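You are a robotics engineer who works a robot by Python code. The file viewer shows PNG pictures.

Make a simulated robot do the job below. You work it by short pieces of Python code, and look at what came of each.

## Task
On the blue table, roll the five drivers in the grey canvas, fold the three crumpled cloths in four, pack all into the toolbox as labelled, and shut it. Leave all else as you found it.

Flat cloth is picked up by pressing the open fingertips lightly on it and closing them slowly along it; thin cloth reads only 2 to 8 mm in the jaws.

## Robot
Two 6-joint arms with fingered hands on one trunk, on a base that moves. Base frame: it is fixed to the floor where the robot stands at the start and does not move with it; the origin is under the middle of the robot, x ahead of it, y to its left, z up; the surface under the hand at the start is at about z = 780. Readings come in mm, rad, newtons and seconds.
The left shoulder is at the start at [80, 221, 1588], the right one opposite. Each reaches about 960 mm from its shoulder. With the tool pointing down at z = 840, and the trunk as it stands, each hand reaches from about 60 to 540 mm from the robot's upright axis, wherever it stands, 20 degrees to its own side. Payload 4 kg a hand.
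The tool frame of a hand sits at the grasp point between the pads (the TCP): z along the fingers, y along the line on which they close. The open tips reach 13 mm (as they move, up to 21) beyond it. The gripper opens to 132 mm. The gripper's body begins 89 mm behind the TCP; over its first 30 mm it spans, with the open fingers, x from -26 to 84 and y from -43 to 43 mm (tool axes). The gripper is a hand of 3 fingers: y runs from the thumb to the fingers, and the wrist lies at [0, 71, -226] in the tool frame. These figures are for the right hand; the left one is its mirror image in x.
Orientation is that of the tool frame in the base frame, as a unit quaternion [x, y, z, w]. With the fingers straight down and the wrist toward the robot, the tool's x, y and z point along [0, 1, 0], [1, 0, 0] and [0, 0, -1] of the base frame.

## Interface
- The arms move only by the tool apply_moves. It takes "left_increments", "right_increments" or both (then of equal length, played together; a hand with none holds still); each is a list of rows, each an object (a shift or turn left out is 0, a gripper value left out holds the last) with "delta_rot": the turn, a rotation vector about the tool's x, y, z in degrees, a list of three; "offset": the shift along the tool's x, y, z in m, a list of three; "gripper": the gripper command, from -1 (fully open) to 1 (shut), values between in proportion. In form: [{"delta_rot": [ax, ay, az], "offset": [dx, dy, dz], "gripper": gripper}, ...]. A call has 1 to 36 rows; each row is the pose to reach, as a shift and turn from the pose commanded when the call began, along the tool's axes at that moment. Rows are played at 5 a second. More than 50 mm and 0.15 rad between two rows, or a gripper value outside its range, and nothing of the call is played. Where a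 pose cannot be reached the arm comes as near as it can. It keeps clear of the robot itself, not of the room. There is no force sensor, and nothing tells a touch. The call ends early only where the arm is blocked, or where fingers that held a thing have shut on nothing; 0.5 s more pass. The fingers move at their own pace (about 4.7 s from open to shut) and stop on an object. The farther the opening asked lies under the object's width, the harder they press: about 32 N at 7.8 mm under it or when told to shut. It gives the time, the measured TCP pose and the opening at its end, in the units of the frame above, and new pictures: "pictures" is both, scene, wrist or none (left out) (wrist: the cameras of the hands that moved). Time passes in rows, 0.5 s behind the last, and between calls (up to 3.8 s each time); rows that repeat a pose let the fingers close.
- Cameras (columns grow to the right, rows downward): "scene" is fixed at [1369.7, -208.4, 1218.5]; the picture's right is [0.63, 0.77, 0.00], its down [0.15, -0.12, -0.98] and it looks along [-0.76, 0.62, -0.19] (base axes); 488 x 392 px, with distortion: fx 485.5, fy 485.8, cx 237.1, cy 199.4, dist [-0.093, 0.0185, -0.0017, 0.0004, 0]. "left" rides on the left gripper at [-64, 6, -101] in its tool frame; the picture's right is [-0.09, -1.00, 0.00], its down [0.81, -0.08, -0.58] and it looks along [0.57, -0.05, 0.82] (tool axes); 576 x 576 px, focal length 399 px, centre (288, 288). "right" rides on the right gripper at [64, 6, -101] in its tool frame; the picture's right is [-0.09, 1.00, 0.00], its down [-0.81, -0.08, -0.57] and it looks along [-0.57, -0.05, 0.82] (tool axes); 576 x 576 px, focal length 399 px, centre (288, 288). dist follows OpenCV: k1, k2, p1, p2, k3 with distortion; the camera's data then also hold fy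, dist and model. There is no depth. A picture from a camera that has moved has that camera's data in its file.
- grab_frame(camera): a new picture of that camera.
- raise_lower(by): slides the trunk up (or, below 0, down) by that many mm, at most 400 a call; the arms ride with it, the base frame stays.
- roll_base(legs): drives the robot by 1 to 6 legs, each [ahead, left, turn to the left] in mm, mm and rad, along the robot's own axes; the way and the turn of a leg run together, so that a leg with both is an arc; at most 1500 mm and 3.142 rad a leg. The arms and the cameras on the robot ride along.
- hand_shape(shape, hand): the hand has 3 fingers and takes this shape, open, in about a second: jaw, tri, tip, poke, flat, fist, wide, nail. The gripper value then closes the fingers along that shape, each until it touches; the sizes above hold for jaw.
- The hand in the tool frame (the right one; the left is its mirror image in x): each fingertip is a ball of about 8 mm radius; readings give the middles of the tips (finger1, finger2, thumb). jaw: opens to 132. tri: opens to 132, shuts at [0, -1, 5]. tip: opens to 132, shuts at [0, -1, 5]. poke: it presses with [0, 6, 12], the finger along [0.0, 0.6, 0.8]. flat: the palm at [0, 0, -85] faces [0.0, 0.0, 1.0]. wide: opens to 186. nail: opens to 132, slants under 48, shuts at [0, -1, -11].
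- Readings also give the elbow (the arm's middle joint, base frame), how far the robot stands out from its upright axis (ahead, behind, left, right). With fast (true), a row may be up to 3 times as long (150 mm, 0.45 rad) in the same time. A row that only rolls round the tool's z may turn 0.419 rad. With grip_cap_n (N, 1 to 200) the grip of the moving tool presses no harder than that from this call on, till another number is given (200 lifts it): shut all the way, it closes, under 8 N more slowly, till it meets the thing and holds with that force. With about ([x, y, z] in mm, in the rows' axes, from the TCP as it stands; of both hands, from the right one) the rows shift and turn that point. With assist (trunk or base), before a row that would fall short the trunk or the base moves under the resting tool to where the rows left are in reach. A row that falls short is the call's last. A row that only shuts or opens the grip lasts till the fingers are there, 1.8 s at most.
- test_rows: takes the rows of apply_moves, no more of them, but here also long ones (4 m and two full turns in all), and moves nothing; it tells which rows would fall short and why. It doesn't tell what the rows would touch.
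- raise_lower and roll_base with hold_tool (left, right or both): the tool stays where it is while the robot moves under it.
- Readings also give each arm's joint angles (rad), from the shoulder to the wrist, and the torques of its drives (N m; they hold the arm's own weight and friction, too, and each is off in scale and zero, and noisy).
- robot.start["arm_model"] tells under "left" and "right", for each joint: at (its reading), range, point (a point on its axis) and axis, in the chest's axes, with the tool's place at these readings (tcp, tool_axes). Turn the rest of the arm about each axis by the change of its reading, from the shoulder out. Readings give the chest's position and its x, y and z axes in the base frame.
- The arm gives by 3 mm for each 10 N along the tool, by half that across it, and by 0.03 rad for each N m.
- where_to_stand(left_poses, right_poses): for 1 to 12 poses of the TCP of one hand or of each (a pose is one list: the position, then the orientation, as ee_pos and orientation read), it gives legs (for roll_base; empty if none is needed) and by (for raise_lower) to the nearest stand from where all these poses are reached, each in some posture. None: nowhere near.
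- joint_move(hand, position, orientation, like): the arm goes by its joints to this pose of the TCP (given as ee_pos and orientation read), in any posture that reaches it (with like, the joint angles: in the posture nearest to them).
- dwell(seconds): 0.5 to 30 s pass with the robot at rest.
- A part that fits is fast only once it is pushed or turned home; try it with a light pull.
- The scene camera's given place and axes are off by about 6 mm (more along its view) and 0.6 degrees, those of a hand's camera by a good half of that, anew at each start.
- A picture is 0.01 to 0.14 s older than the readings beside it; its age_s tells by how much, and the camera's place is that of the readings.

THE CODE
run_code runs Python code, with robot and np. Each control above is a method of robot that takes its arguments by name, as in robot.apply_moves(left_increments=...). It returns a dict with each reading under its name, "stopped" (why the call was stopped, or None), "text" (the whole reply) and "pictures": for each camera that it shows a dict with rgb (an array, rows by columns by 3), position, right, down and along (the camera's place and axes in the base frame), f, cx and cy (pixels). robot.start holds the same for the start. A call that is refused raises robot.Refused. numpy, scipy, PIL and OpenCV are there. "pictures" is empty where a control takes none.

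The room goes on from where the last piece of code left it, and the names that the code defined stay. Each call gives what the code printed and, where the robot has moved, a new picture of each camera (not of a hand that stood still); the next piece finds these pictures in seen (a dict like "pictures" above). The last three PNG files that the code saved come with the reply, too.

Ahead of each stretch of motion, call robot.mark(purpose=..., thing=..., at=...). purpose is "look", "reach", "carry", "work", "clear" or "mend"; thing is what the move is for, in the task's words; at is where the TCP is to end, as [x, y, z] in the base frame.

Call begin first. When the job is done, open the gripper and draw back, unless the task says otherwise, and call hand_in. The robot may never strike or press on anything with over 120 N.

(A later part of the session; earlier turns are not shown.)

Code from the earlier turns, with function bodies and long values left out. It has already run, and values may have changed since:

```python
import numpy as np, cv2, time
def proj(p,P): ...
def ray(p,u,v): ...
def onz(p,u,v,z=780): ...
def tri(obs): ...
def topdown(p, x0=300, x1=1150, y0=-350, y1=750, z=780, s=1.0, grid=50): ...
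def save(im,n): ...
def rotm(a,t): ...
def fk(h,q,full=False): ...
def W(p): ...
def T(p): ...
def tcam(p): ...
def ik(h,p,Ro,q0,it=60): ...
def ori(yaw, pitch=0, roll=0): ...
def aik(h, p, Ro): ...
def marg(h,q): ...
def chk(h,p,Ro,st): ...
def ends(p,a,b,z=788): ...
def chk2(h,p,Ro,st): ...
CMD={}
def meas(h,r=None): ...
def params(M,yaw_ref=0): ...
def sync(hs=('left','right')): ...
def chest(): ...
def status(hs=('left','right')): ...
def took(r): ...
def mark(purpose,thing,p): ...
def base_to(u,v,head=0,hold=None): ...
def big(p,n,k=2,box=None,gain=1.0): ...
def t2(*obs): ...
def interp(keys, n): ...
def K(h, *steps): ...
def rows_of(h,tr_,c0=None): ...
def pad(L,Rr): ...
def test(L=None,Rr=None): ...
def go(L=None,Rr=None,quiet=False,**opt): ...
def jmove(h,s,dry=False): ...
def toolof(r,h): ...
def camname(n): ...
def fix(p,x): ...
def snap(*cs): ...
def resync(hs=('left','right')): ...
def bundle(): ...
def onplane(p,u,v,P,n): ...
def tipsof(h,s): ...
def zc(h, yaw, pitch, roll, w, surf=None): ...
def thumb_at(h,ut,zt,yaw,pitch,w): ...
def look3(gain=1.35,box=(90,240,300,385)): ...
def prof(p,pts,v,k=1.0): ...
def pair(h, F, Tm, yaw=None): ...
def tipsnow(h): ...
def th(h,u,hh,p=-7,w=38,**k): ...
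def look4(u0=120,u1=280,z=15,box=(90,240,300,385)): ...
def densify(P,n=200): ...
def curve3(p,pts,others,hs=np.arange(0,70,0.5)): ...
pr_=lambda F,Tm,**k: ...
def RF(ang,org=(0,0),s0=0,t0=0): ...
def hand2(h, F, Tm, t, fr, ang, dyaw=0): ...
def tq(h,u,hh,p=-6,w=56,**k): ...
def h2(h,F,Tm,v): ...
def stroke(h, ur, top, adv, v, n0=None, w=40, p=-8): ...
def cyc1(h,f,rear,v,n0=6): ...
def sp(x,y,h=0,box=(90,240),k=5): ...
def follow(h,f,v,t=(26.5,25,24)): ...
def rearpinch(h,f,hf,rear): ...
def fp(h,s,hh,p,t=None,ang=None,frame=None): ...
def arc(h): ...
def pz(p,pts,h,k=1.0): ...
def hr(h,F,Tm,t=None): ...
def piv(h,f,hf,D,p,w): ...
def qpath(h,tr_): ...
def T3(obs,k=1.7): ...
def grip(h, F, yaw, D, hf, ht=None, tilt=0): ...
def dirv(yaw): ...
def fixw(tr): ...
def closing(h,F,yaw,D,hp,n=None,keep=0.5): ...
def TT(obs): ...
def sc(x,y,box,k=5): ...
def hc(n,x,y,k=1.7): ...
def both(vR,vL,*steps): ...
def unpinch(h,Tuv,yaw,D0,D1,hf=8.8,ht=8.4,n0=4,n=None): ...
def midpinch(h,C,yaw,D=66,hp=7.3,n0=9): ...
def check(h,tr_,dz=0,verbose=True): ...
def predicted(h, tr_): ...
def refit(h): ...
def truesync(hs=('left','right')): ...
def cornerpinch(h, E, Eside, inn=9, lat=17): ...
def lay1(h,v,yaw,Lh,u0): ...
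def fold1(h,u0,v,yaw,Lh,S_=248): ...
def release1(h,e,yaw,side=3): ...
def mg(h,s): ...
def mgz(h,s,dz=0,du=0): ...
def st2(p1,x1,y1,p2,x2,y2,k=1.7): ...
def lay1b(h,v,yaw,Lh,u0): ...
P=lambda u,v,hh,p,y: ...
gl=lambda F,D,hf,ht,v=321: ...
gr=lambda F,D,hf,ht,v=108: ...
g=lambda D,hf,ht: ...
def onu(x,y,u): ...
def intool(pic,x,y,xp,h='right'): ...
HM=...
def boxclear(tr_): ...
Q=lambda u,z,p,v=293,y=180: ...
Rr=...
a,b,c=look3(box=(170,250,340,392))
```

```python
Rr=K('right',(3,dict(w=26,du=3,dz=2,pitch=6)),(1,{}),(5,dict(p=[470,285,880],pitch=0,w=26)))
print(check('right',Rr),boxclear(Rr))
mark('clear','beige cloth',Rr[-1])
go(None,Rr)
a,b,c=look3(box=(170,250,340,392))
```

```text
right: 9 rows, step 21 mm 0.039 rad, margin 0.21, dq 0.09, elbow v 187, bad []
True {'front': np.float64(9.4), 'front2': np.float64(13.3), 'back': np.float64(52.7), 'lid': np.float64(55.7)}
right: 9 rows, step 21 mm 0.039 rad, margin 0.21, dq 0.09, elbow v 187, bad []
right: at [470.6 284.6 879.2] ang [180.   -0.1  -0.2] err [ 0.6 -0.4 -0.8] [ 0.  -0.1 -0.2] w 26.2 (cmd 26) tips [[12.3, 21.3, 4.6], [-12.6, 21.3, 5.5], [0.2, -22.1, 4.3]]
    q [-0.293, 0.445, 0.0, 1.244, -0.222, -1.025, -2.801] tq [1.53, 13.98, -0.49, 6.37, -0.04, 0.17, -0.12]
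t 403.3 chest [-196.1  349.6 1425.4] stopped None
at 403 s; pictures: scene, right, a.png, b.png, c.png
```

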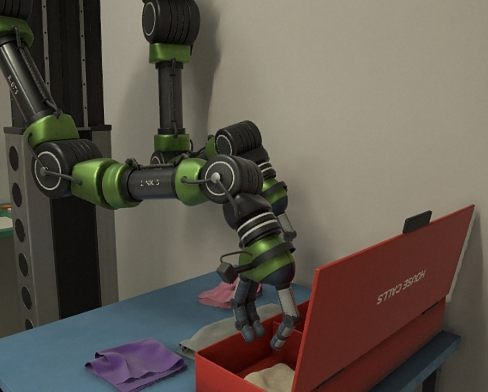

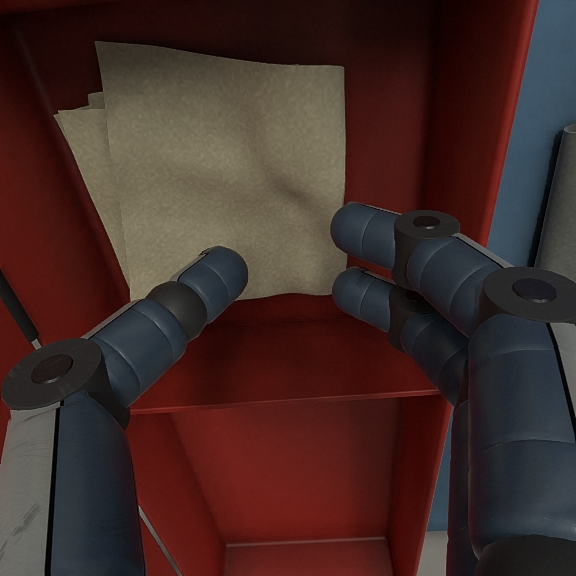

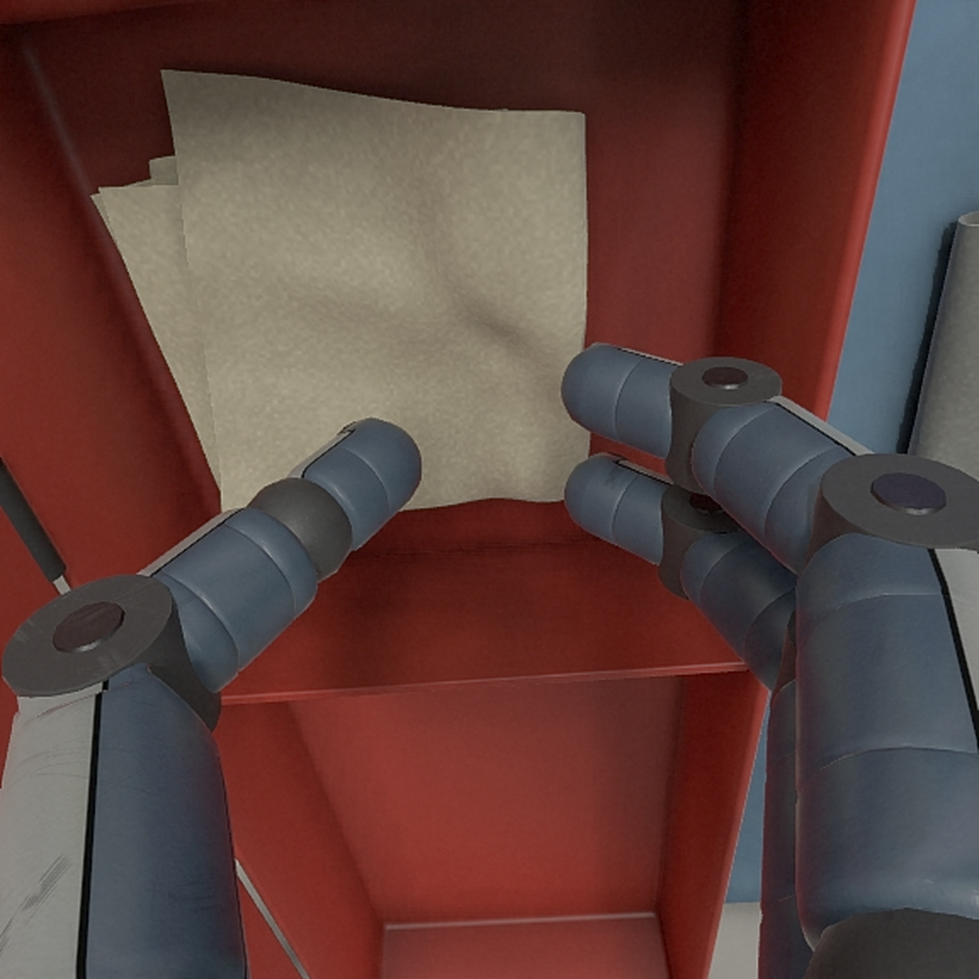

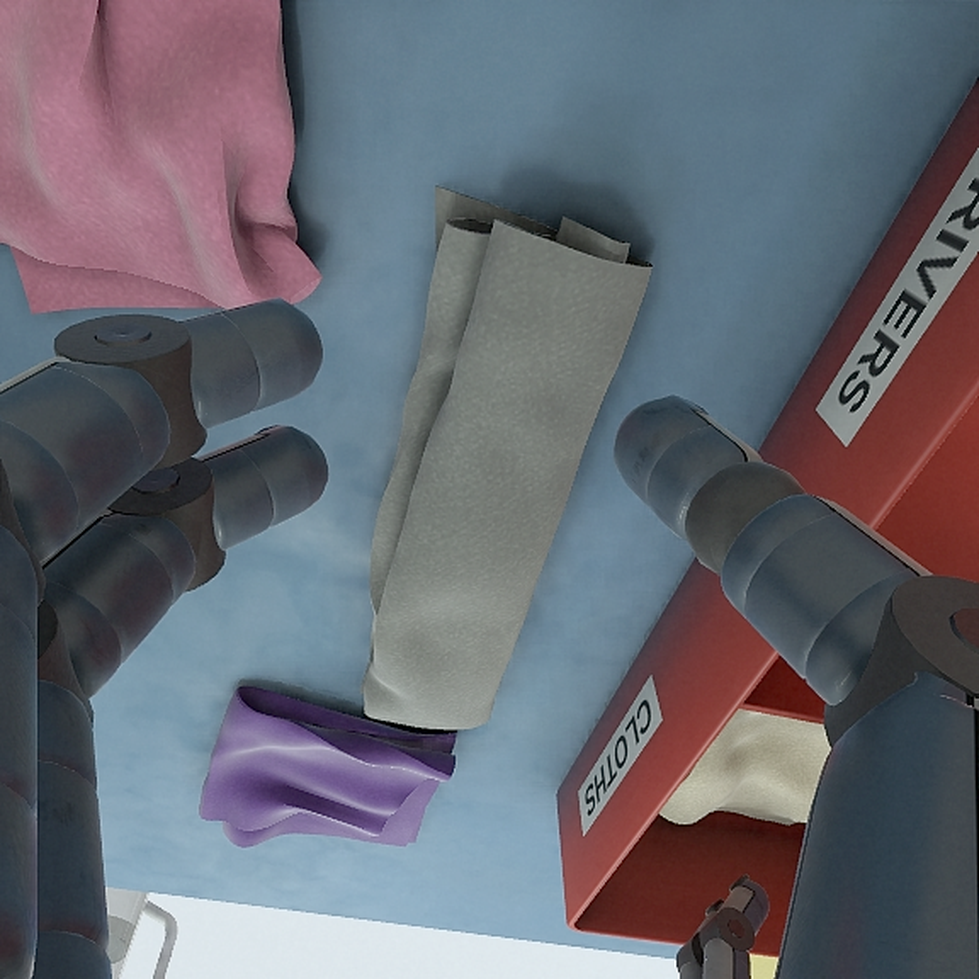

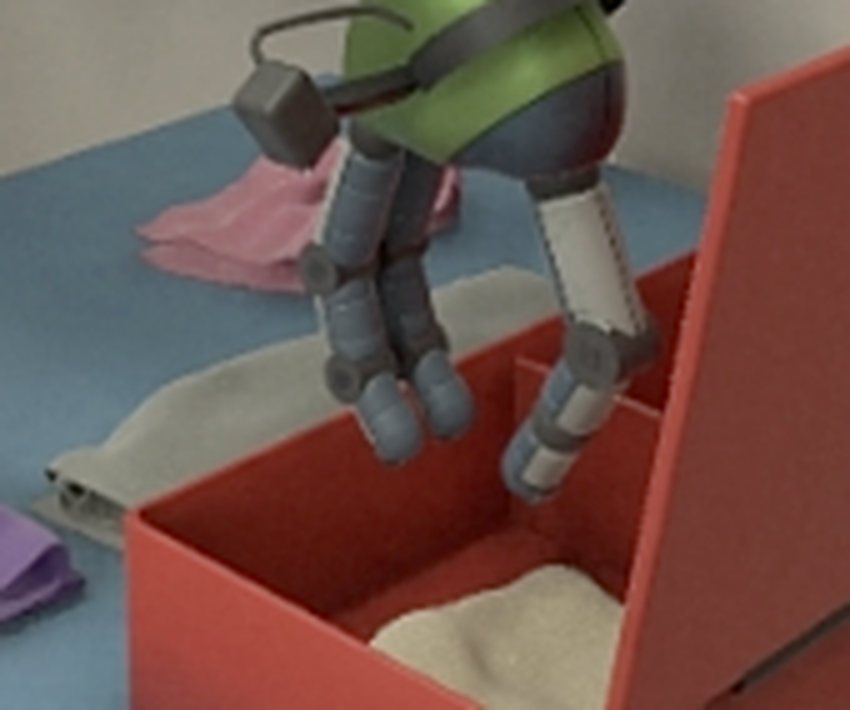

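```python
print('beige',pz(a,[(162,69),(585,113),(590,340),(562,500),(222,510),(92,195),(150,160)],10,1.7))
print(TT([hc('right',585,113),hc('left',675,824)]))
Rr=K('right',(3,dict(p=[445,275,915],w=30)),(11,grip('right',[176,193],178,56,52,52)))
print(check('right',Rr),boxclear(Rr))
mark('reach','purple cloth',Rr[-1])
go(None,Rr)
a,b,c=look3(box=(50,270,230,392))
```

```text
beige [[544.0, 220.0], [443.0, 239.0], [443.0, 298.0], [453.0, 356.0], [571.0, 349.0], [573.0, 245.0], [555.0, 239.0]]
([450.1, 239.0, 29.6], [14.4, 5.4])
right: 14 rows, step 32 mm 0.005 rad, margin 0.16, dq 0.08, elbow v 184, bad []
True {'front': np.float64(33.8), 'front2': np.float64(31.8), 'back': np.float64(87.8), 'lid': np.float64(67.9)}
right: 14 rows, step 32 mm 0.005 rad, margin 0.16, dq 0.08, elbow v 184, bad []
right: at [204.5 191.8 837.9] ang [178.2  -1.1   0.1] err [ 0.8 -0.2 -0.2] [ 0.2 -0.1  0. ] w 37.9 (cmd 40) tips [[12.6, 26.5, 5.8], [-12.0, 26.7, 5.9], [0.7, -29.3, 4.7]]
    q [-0.251, -0.314, 0.0, 2.019, -0.206, -1.054, -2.815] tq [-1.05, 2.85, -0.77, 5.92, 0.0, 0.17, -0.08]
t 406.6 chest [-197.9  349.  1425.4] stopped None
at 407 s; pictures: scene, right, a.png, b.png, c.png
```

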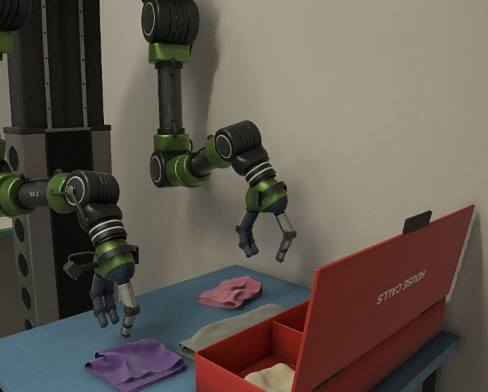

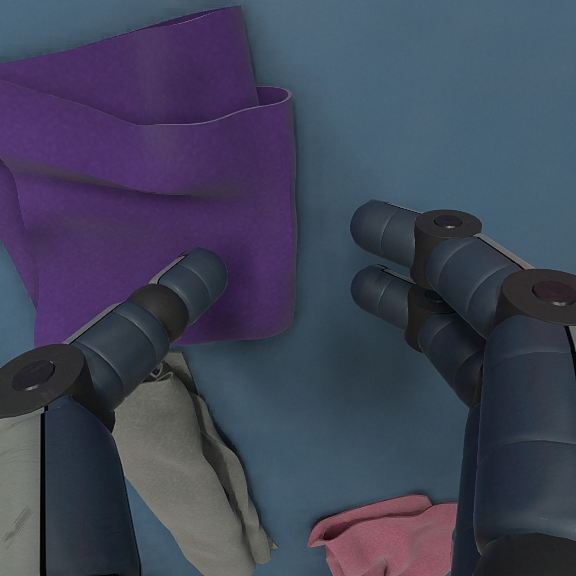

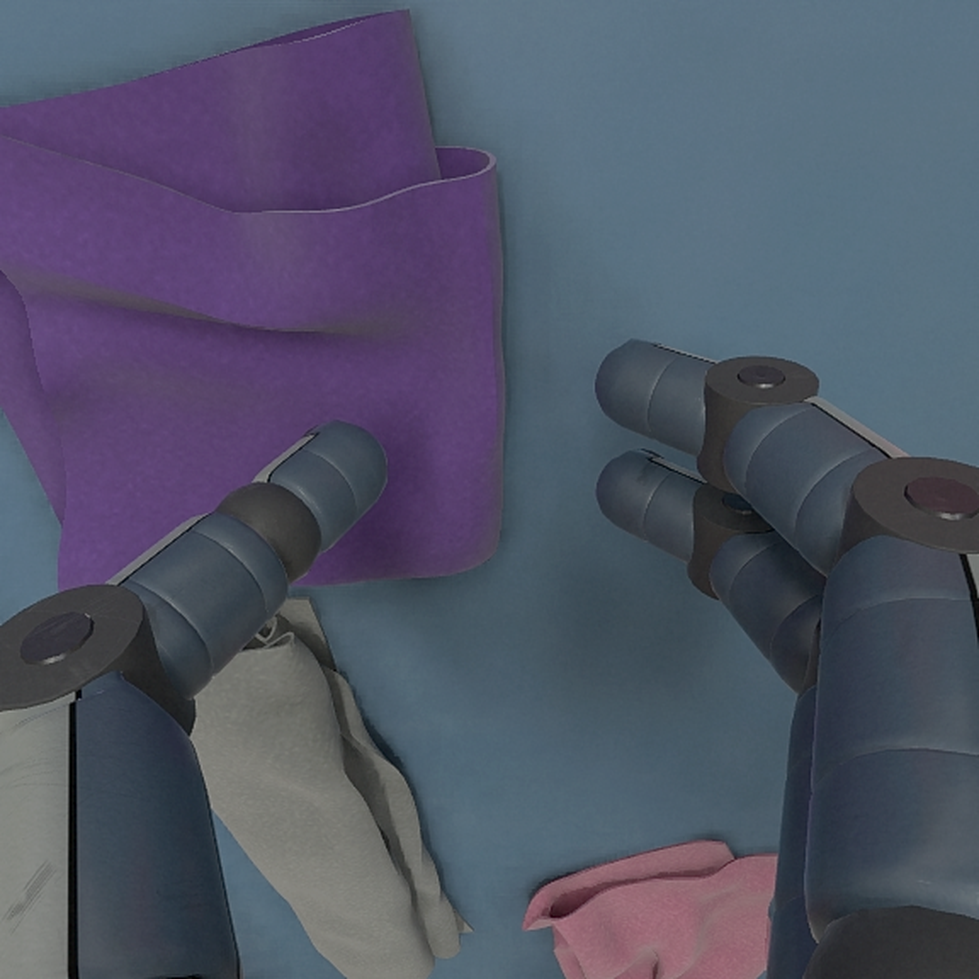

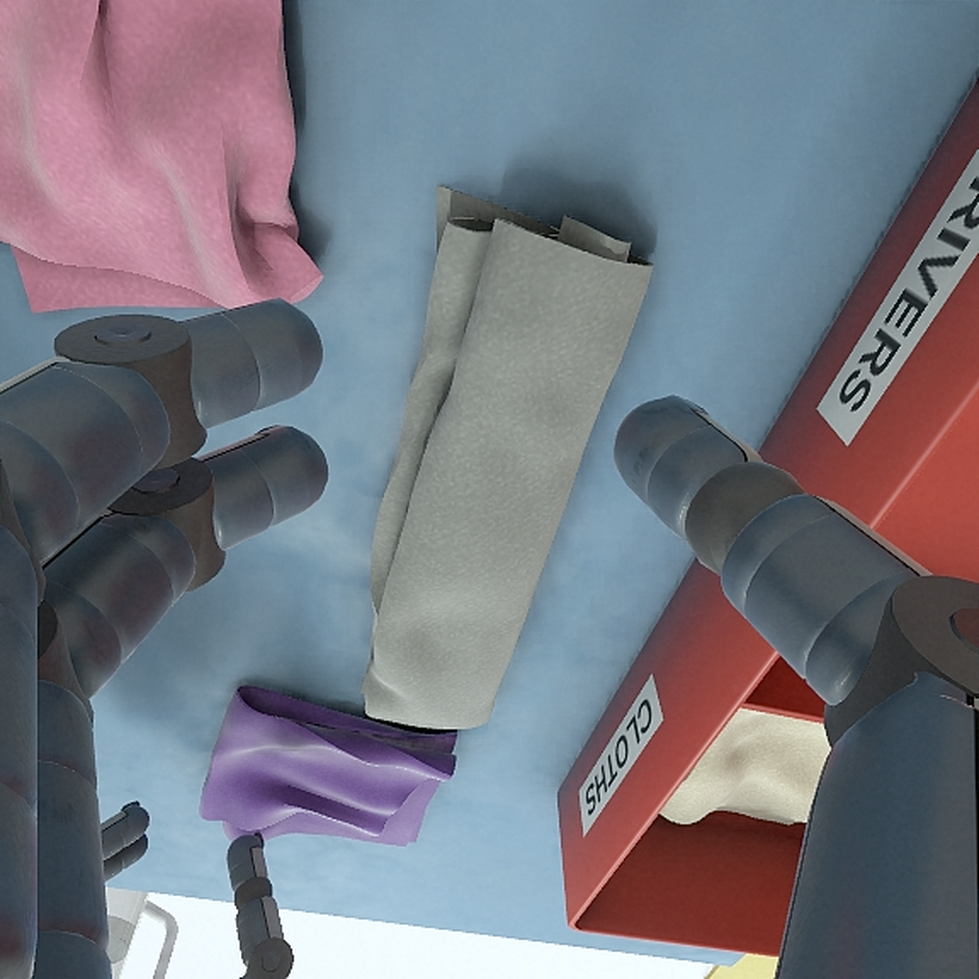

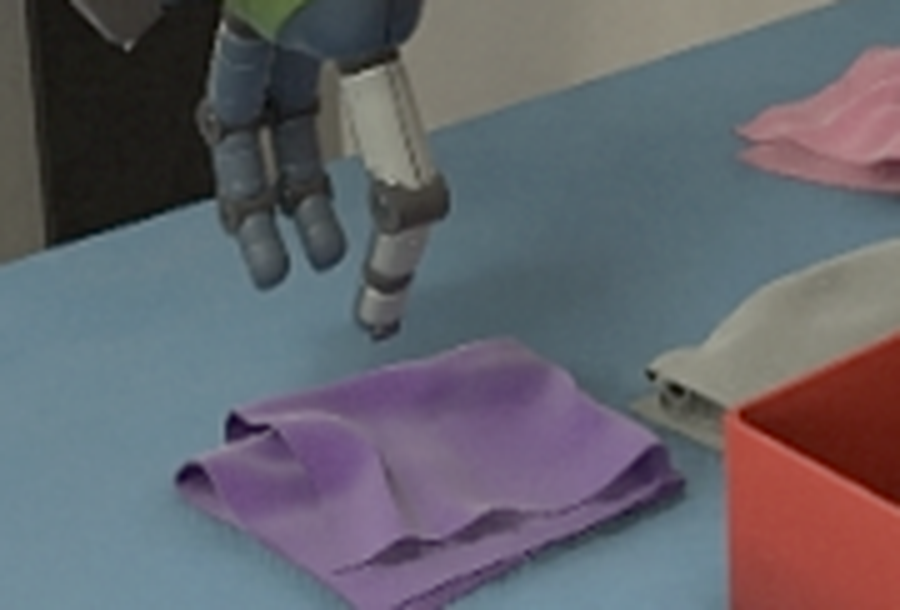

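```python
box=(50,270)
print(pz(a,[(496,160),(500,250),(503,370),(503,480),(498,555),(410,10),(438,170)],8,1.7))
print('loop apex',TT([hc('right',496,160),sc(226,420,box)]),'loop bottom',TT([hc('right',470,147),sc(232,440,box)]),'top',TT([hc('right',478,175),sc(238,410,box)]))
print('inner',TT([hc('right',410,11),sc(176,478,box)]))
big(a,'a.png',5,(200,0,380,200),gain=2)
big(b,'b.png',7,(60,390,220,520),gain=1.4)
```

```text
[[198.0, 148.0], [199.0, 166.0], [202.0, 195.0], [206.0, 227.0], [210.0, 253.0], [210.0, 122.0], [210.0, 149.0]]
loop apex ([198.3, 148.6, 11.1], [2.5, 0.4]) loop bottom ([203.4, 147.0, 5.9], [4.4, 0.8]) top ([202.4, 150.7, 15.6], [4.5, 0.8])
inner ([210.9, 122.2, 4.4], [2.1, 0.3])
at 407 s; pictures: a.png, b.png
```

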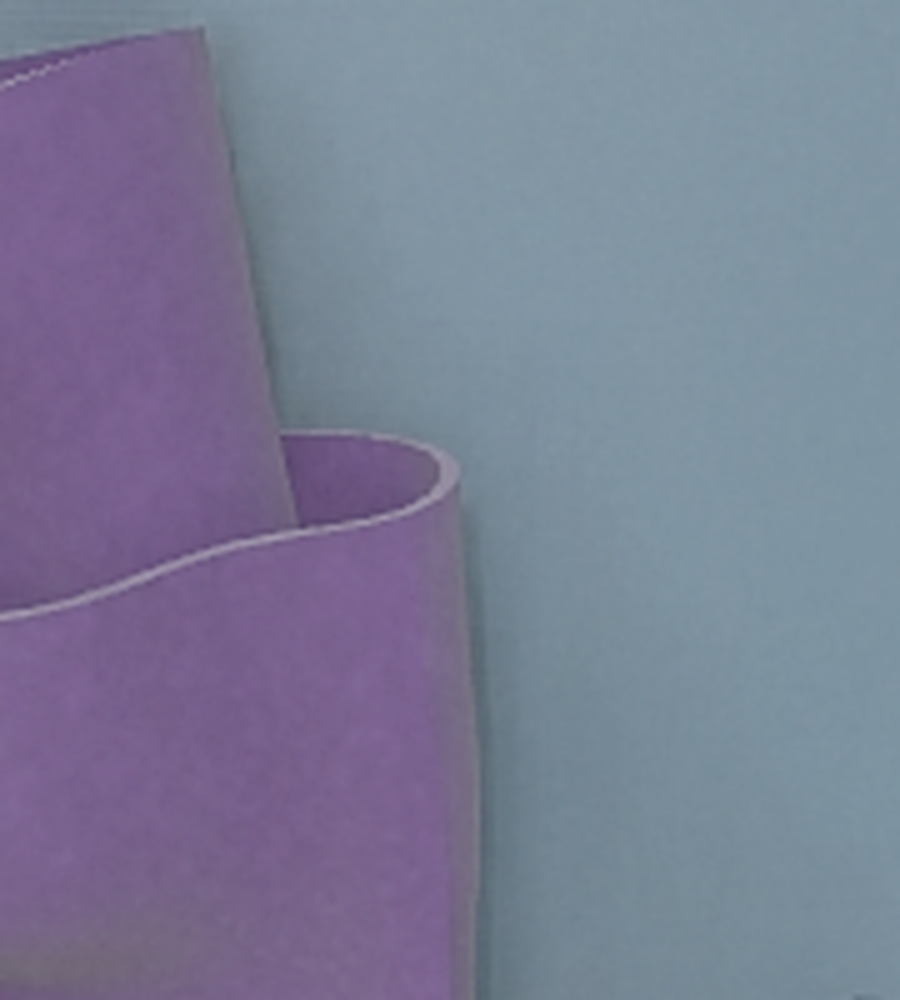

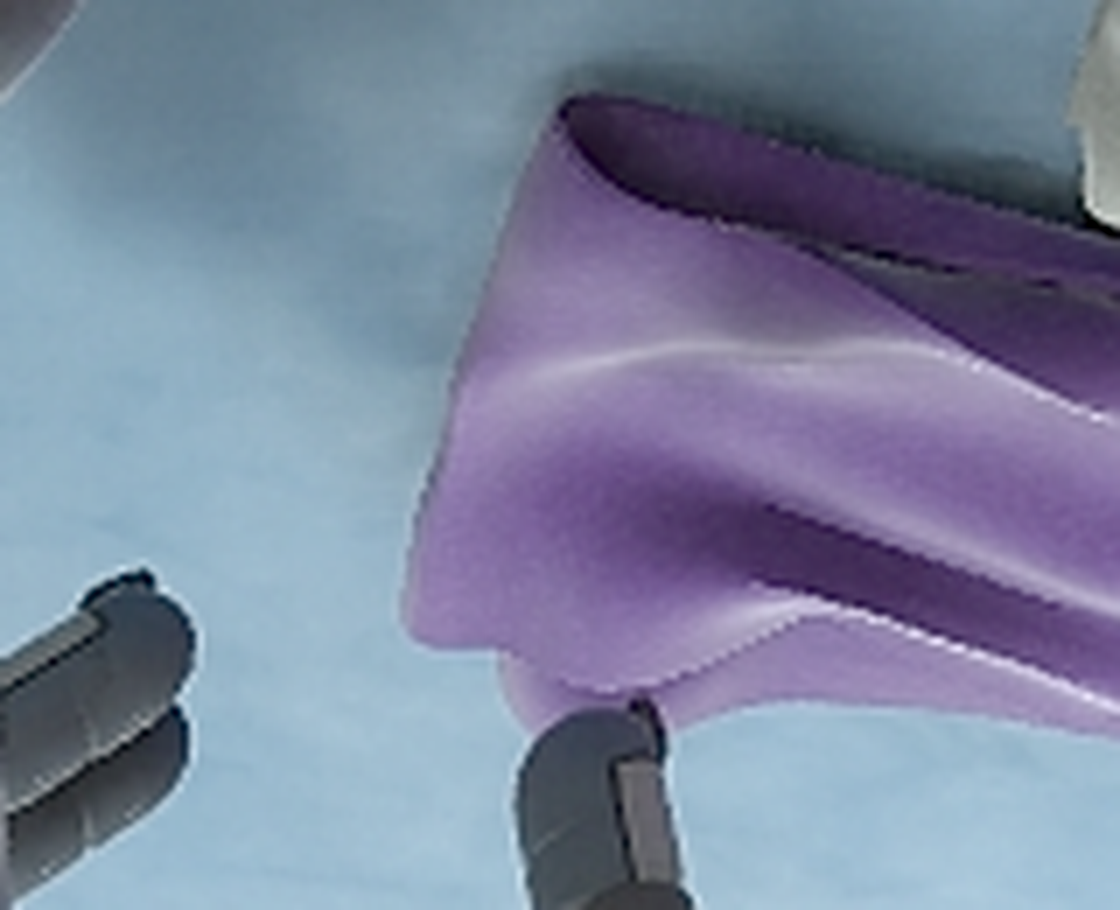

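```python
Tt=np.array([232.,192.]);yw=174
g=lambda D,hf,ht:grip('right',Tt+dirv(yw)*D,yw,D,hf,ht)
Rr=K('right',(3,g(52,20,22)),(2,g(52,8.6,10.0)),(1,{}),(5,g(29,8.5,10.0)),(1,{}))
print(check('right',Rr))
mark('reach','purple cloth',Rr[-1])
go(None,Rr,grip_cap_n=25)
print(tipsnow('right'))
a,b,c=look3(box=(50,270,230,392))
big(b,'b.png',7,(60,390,220,520),gain=1.4)
```

```text
right: 12 rows, step 12 mm 0.035 rad, margin 0.24, dq 0.07, elbow v 109, bad []
True
right: 12 rows, step 12 mm 0.035 rad, margin 0.24, dq 0.07, elbow v 109, bad []
right: at [217.7 193.6 795. ] ang [174.2   0.8  -0.2] err [ 0.6  0.  -0.3] [ 0.2 -0.2 -0.1] w 11.6 (cmd 13) tips [[11.4, 7.1, 2.1], [-13.0, 7.0, 1.7], [-0.5, -4.5, -0.5]]
    q [-0.271, -0.288, 0.0, 1.868, -0.305, -0.923, -2.667] tq [0.29, 2.54, -0.24, 6.86, 0.02, 0.36, 0.05]
t 409.6 chest [-197.7  349.1 1425.4] stopped None
[[209.5, 183.0, 11.1], [212.0, 207.2, 11.5], [222.2, 193.6, 13.9]]
at 410 s; pictures: scene, right, a.png, c.png, b.png
```

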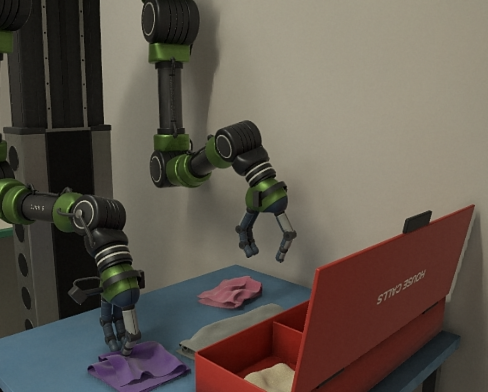

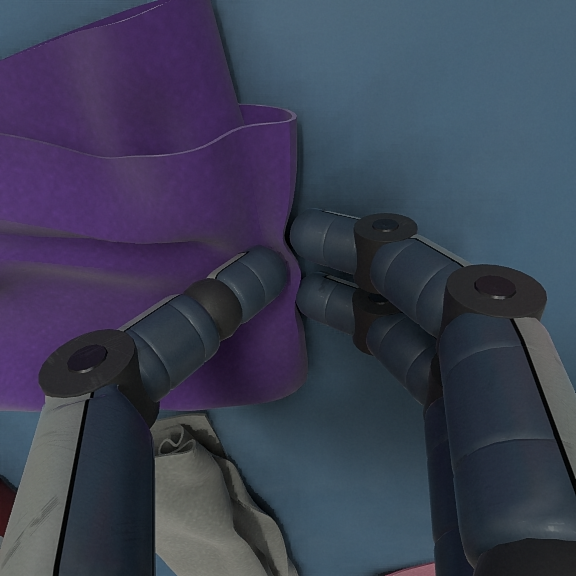

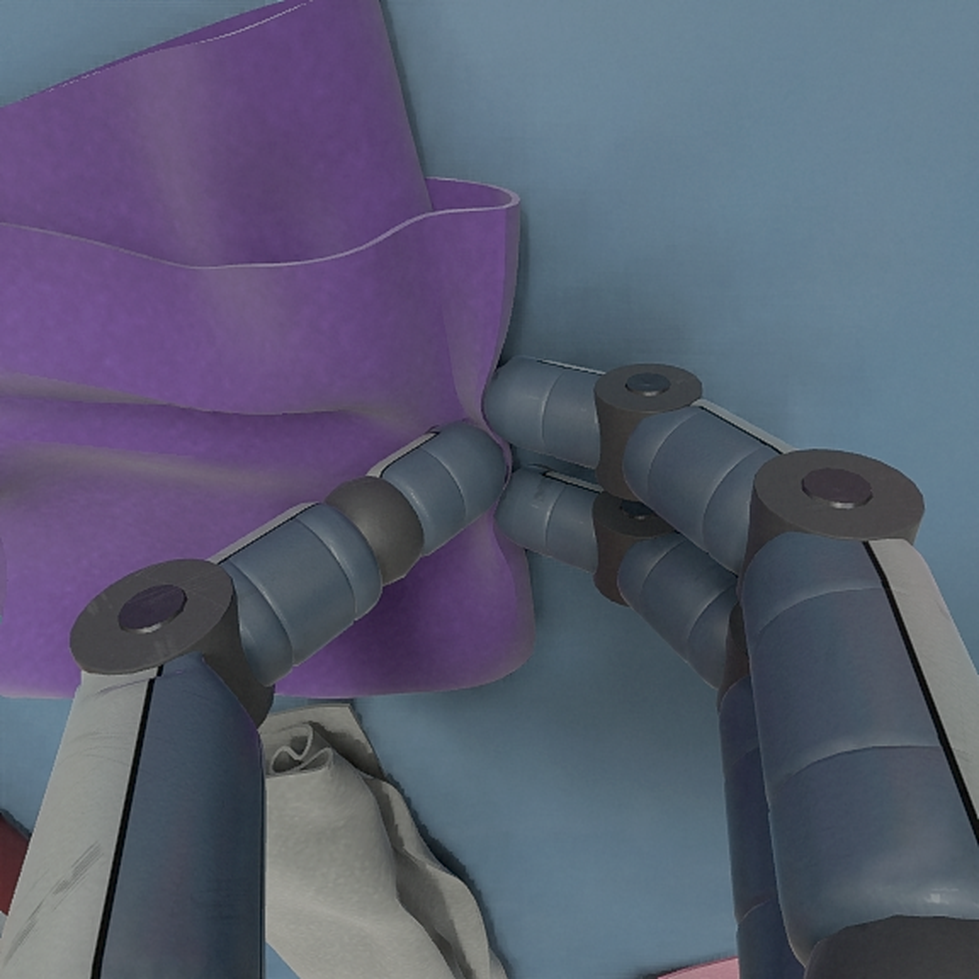

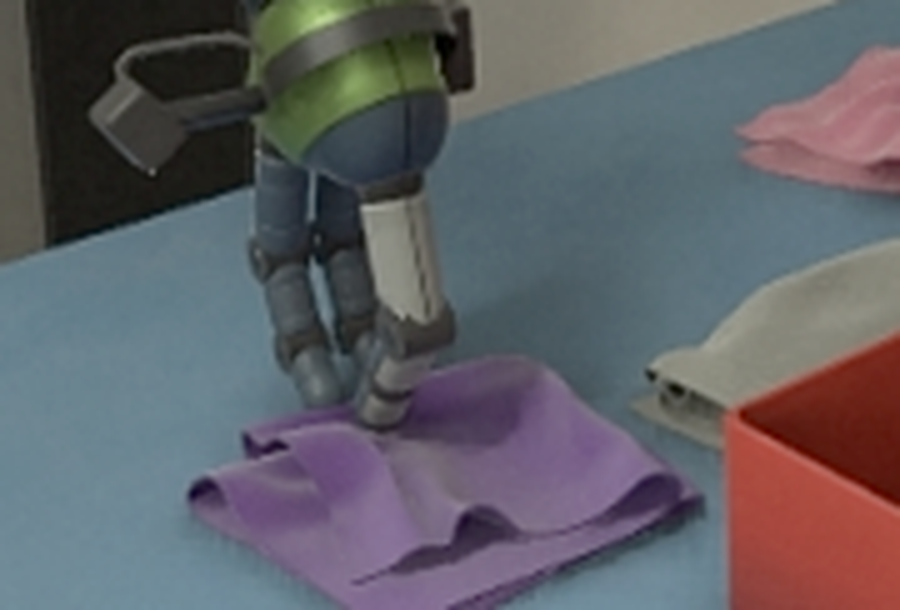

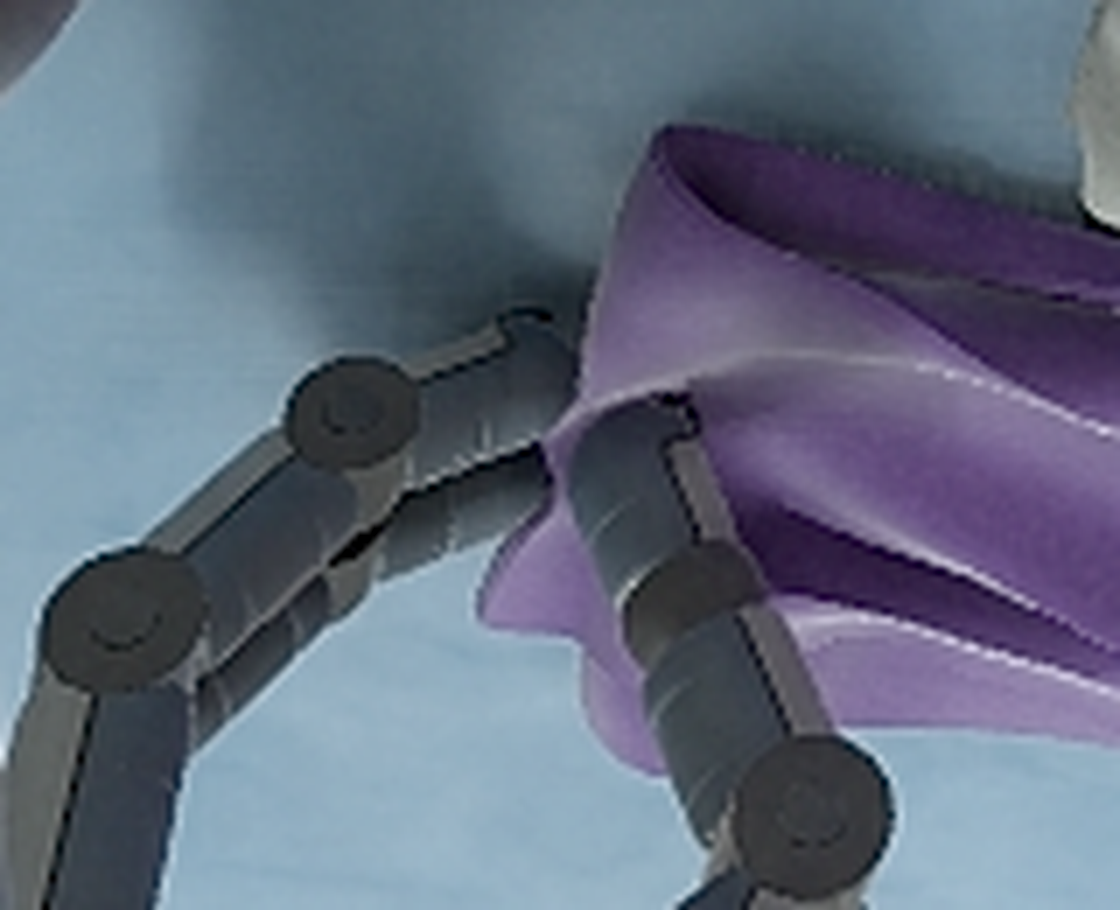

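```python
Tt=np.array([243.,191.]);yw=174
g=lambda D,hf,ht:grip('right',Tt+dirv(yw)*D,yw,D,hf,ht)
Rr=K('right',(3,dict(w=22,dz=7,du=0)),(4,g(54,15,24)),(2,g(54,7.4,7.8)),(1,{}),(5,g(31,7.0,7.6)),(3,dict(w=0,du=3)),(1,{}))
Rr=fixw(Rr)
print(check('right',Rr));print(Rr[:,[0,2,4,6]].round(1))
mark('mend','purple cloth',Rr[-1])
go(None,Rr,grip_cap_n=25)
print(tipsnow('right'))
a,b,c=look3(box=(50,270,230,392))
big(b,'b.png',7,(60,390,220,520),gain=1.4)
```

```text
right: 19 rows, step 6 mm 0.080 rad, margin 0.30, dq 0.09, elbow v 115, bad []
True
[[217.1 797.4   1.   15.9]
 [217.1 800.3   1.   18.9]
 [217.1 802.3   1.   22. ]
 [216.7 803.5   2.2  26. ]
 [215.9 804.5   4.7  29.9]
 [215.1 805.2   7.3  33.9]
 [214.7 805.5   8.5  37.8]
 [215.3 799.6   3.9  37.8]
 [215.8 793.7  -0.6  37.8]
 [215.8 793.7  -0.6  37.8]
 [216.8 793.7  -0.6  33.2]
 [219.2 793.6  -0.7  28.6]
 [222.2 793.5  -0.7  24. ]
 [225.2 793.4  -0.7  19.4]
 [227.2 793.4  -0.7  14.8]
 [228.6 793.4  -0.7   9.9]
 [229.8 793.4  -0.7   4.9]
 [230.2 793.4  -0.7   0. ]
 [230.2 793.4  -0.7   0. ]]
right: 19 rows, step 6 mm 0.080 rad, margin 0.30, dq 0.09, elbow v 115, bad []
right: at [230.7 192.2 793.4] ang [174.2  -0.6   0.1] err [ 0.4 -0.4 -0. ] [ 0.2  0.1 -0. ] w 6.1 (cmd 0) tips [[12.2, 5.6, 2.5], [-12.0, 5.1, 2.9], [-0.5, -4.9, -0.6]]
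    q [-0.246, -0.241, 0.0, 1.831, -0.271, -0.949, -2.709] tq [0.65, 4.47, -0.41, 6.17, -0.02, 0.22, -0.05]
t 415.1 chest [-197.5  349.1 1425.4] stopped None
[[223.9, 180.7, 9.3], [226.8, 204.7, 8.9], [235.6, 192.2, 12.2]]
at 415 s; pictures: scene, right, a.png, c.png, b.png
```

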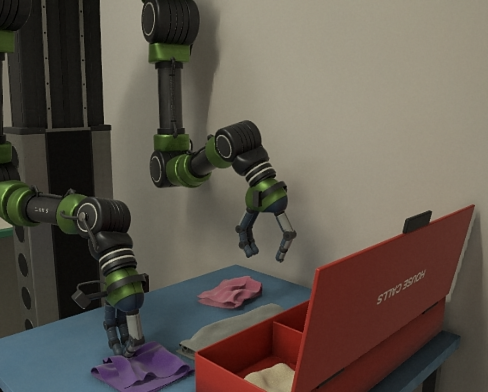

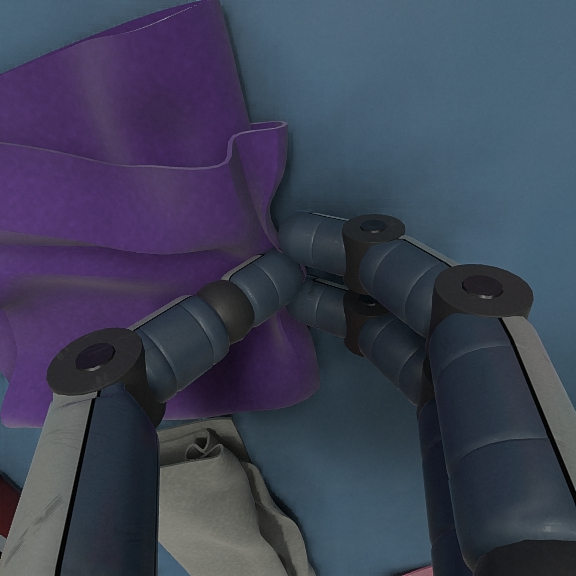

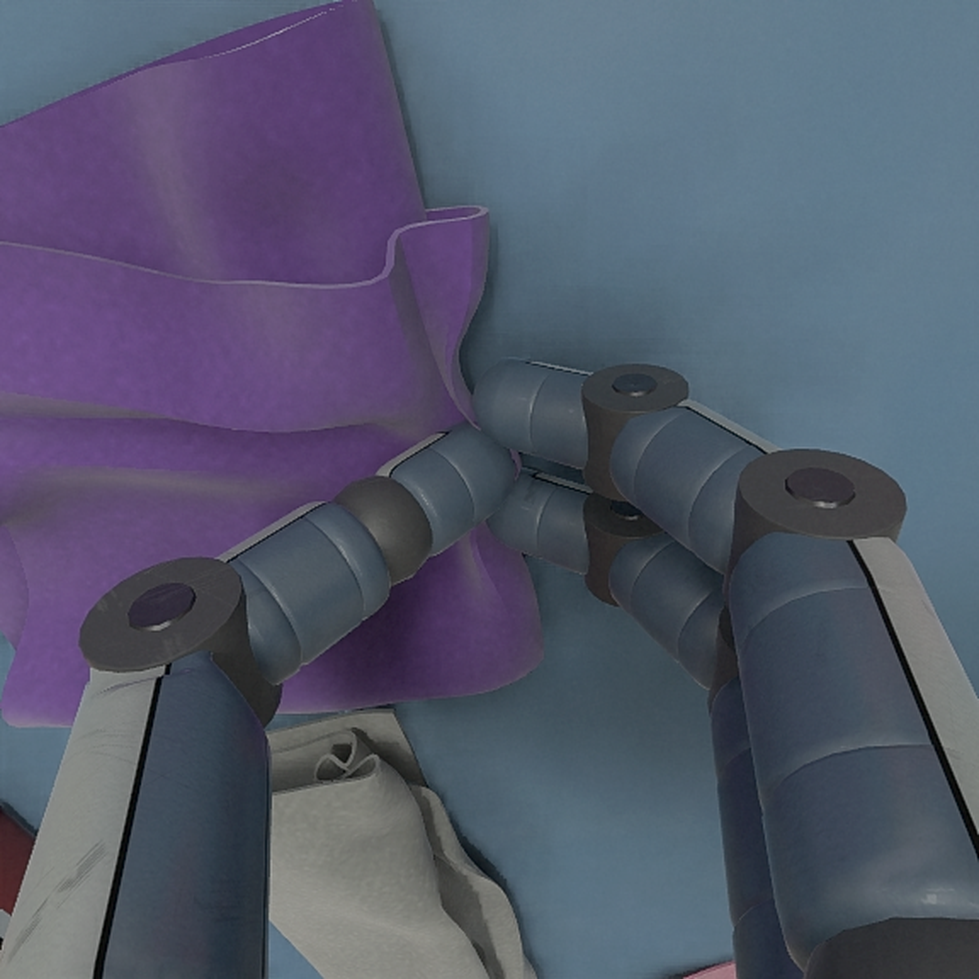

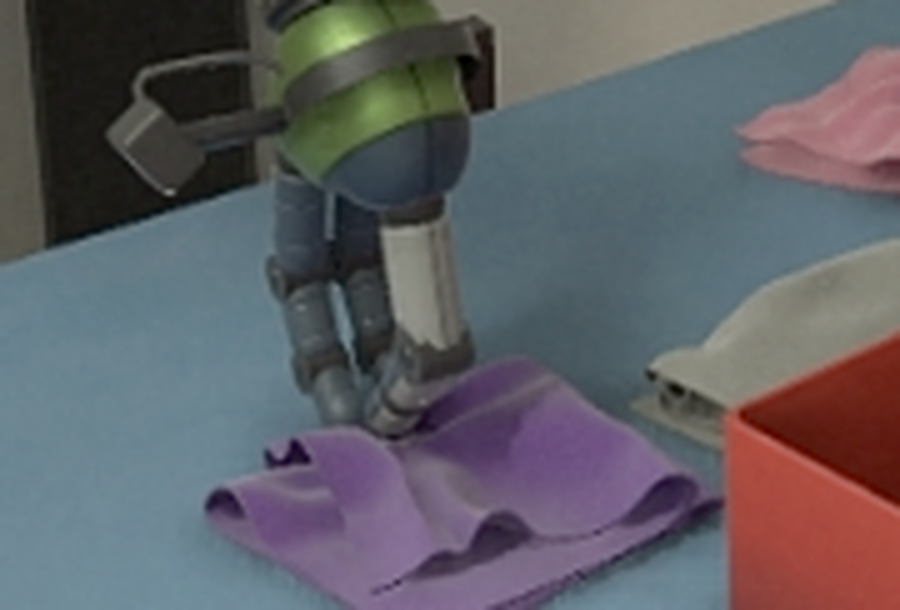

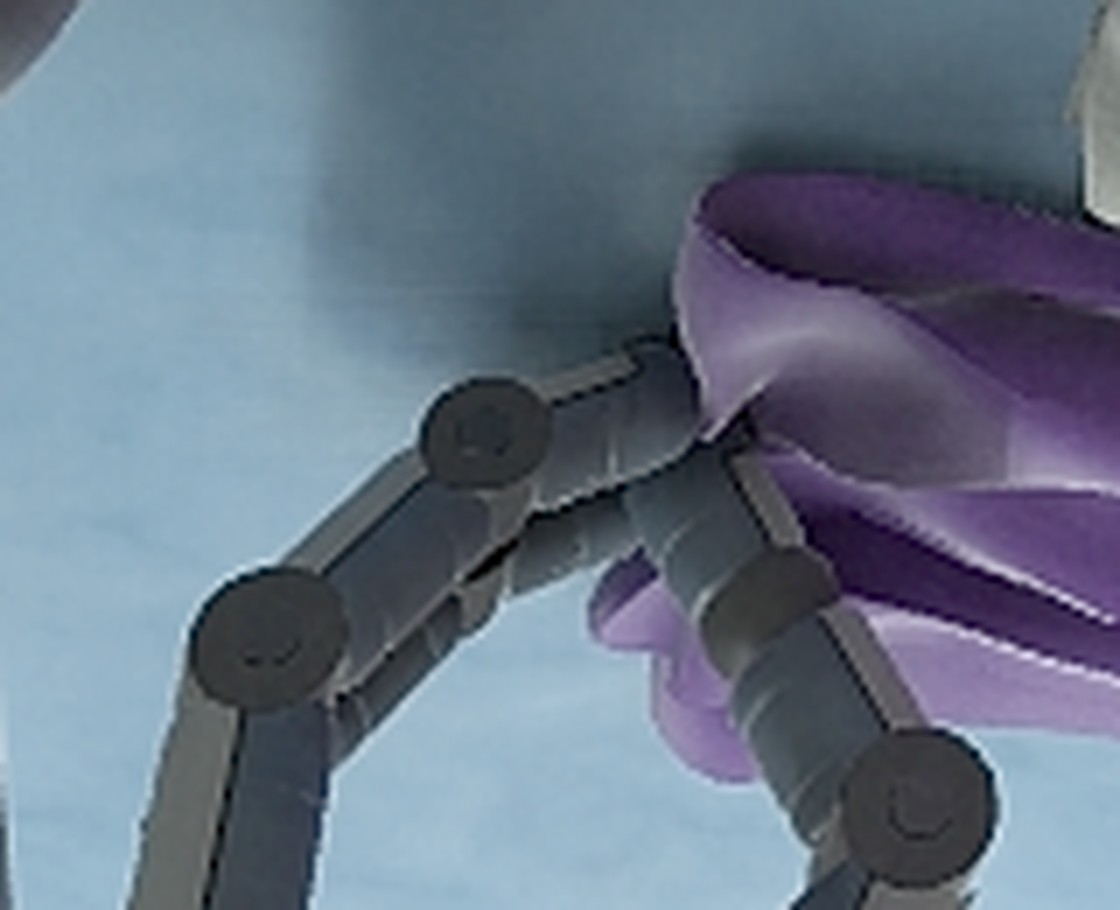

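```python
Rr=K('right',(5,dict(du=6,dz=34,pitch=22)))
mark('mend','purple cloth',Rr[-1])
try: go(None,Rr)
except RuntimeError: truesync(['right'])
print(tipsnow('right'))
a,b,c=look3(box=(50,270,230,392))
big(b,'b.png',7,(60,390,280,540),gain=1.4)
```

```text
right: 5 rows, step 9 mm 0.102 rad, margin 0.34, dq 0.12, elbow v 112, bad []
right: at [236.3 192.3 827. ] ang [174.   21.9   0. ] err [ 0.1 -0.3 -0.4] [ 0.  -0.1 -0.1] w 6.0 (cmd 0) tips [[12.2, 5.6, 2.5], [-12.0, 5.1, 2.9], [-0.5, -4.9, -0.6]]
    q [-0.332, -0.431, 0.0, 1.943, -0.691, -0.581, -2.292] tq [-0.75, 0.37, -0.39, 7.44, -0.22, 0.42, 0.07]
t 416.5 chest [-197.9  349.  1425.4] stopped None
[[230.9, 180.8, 40.4], [233.9, 204.8, 41.2], [240.7, 192.3, 47.7]]
at 417 s; pictures: scene, right, a.png, c.png, b.png
```

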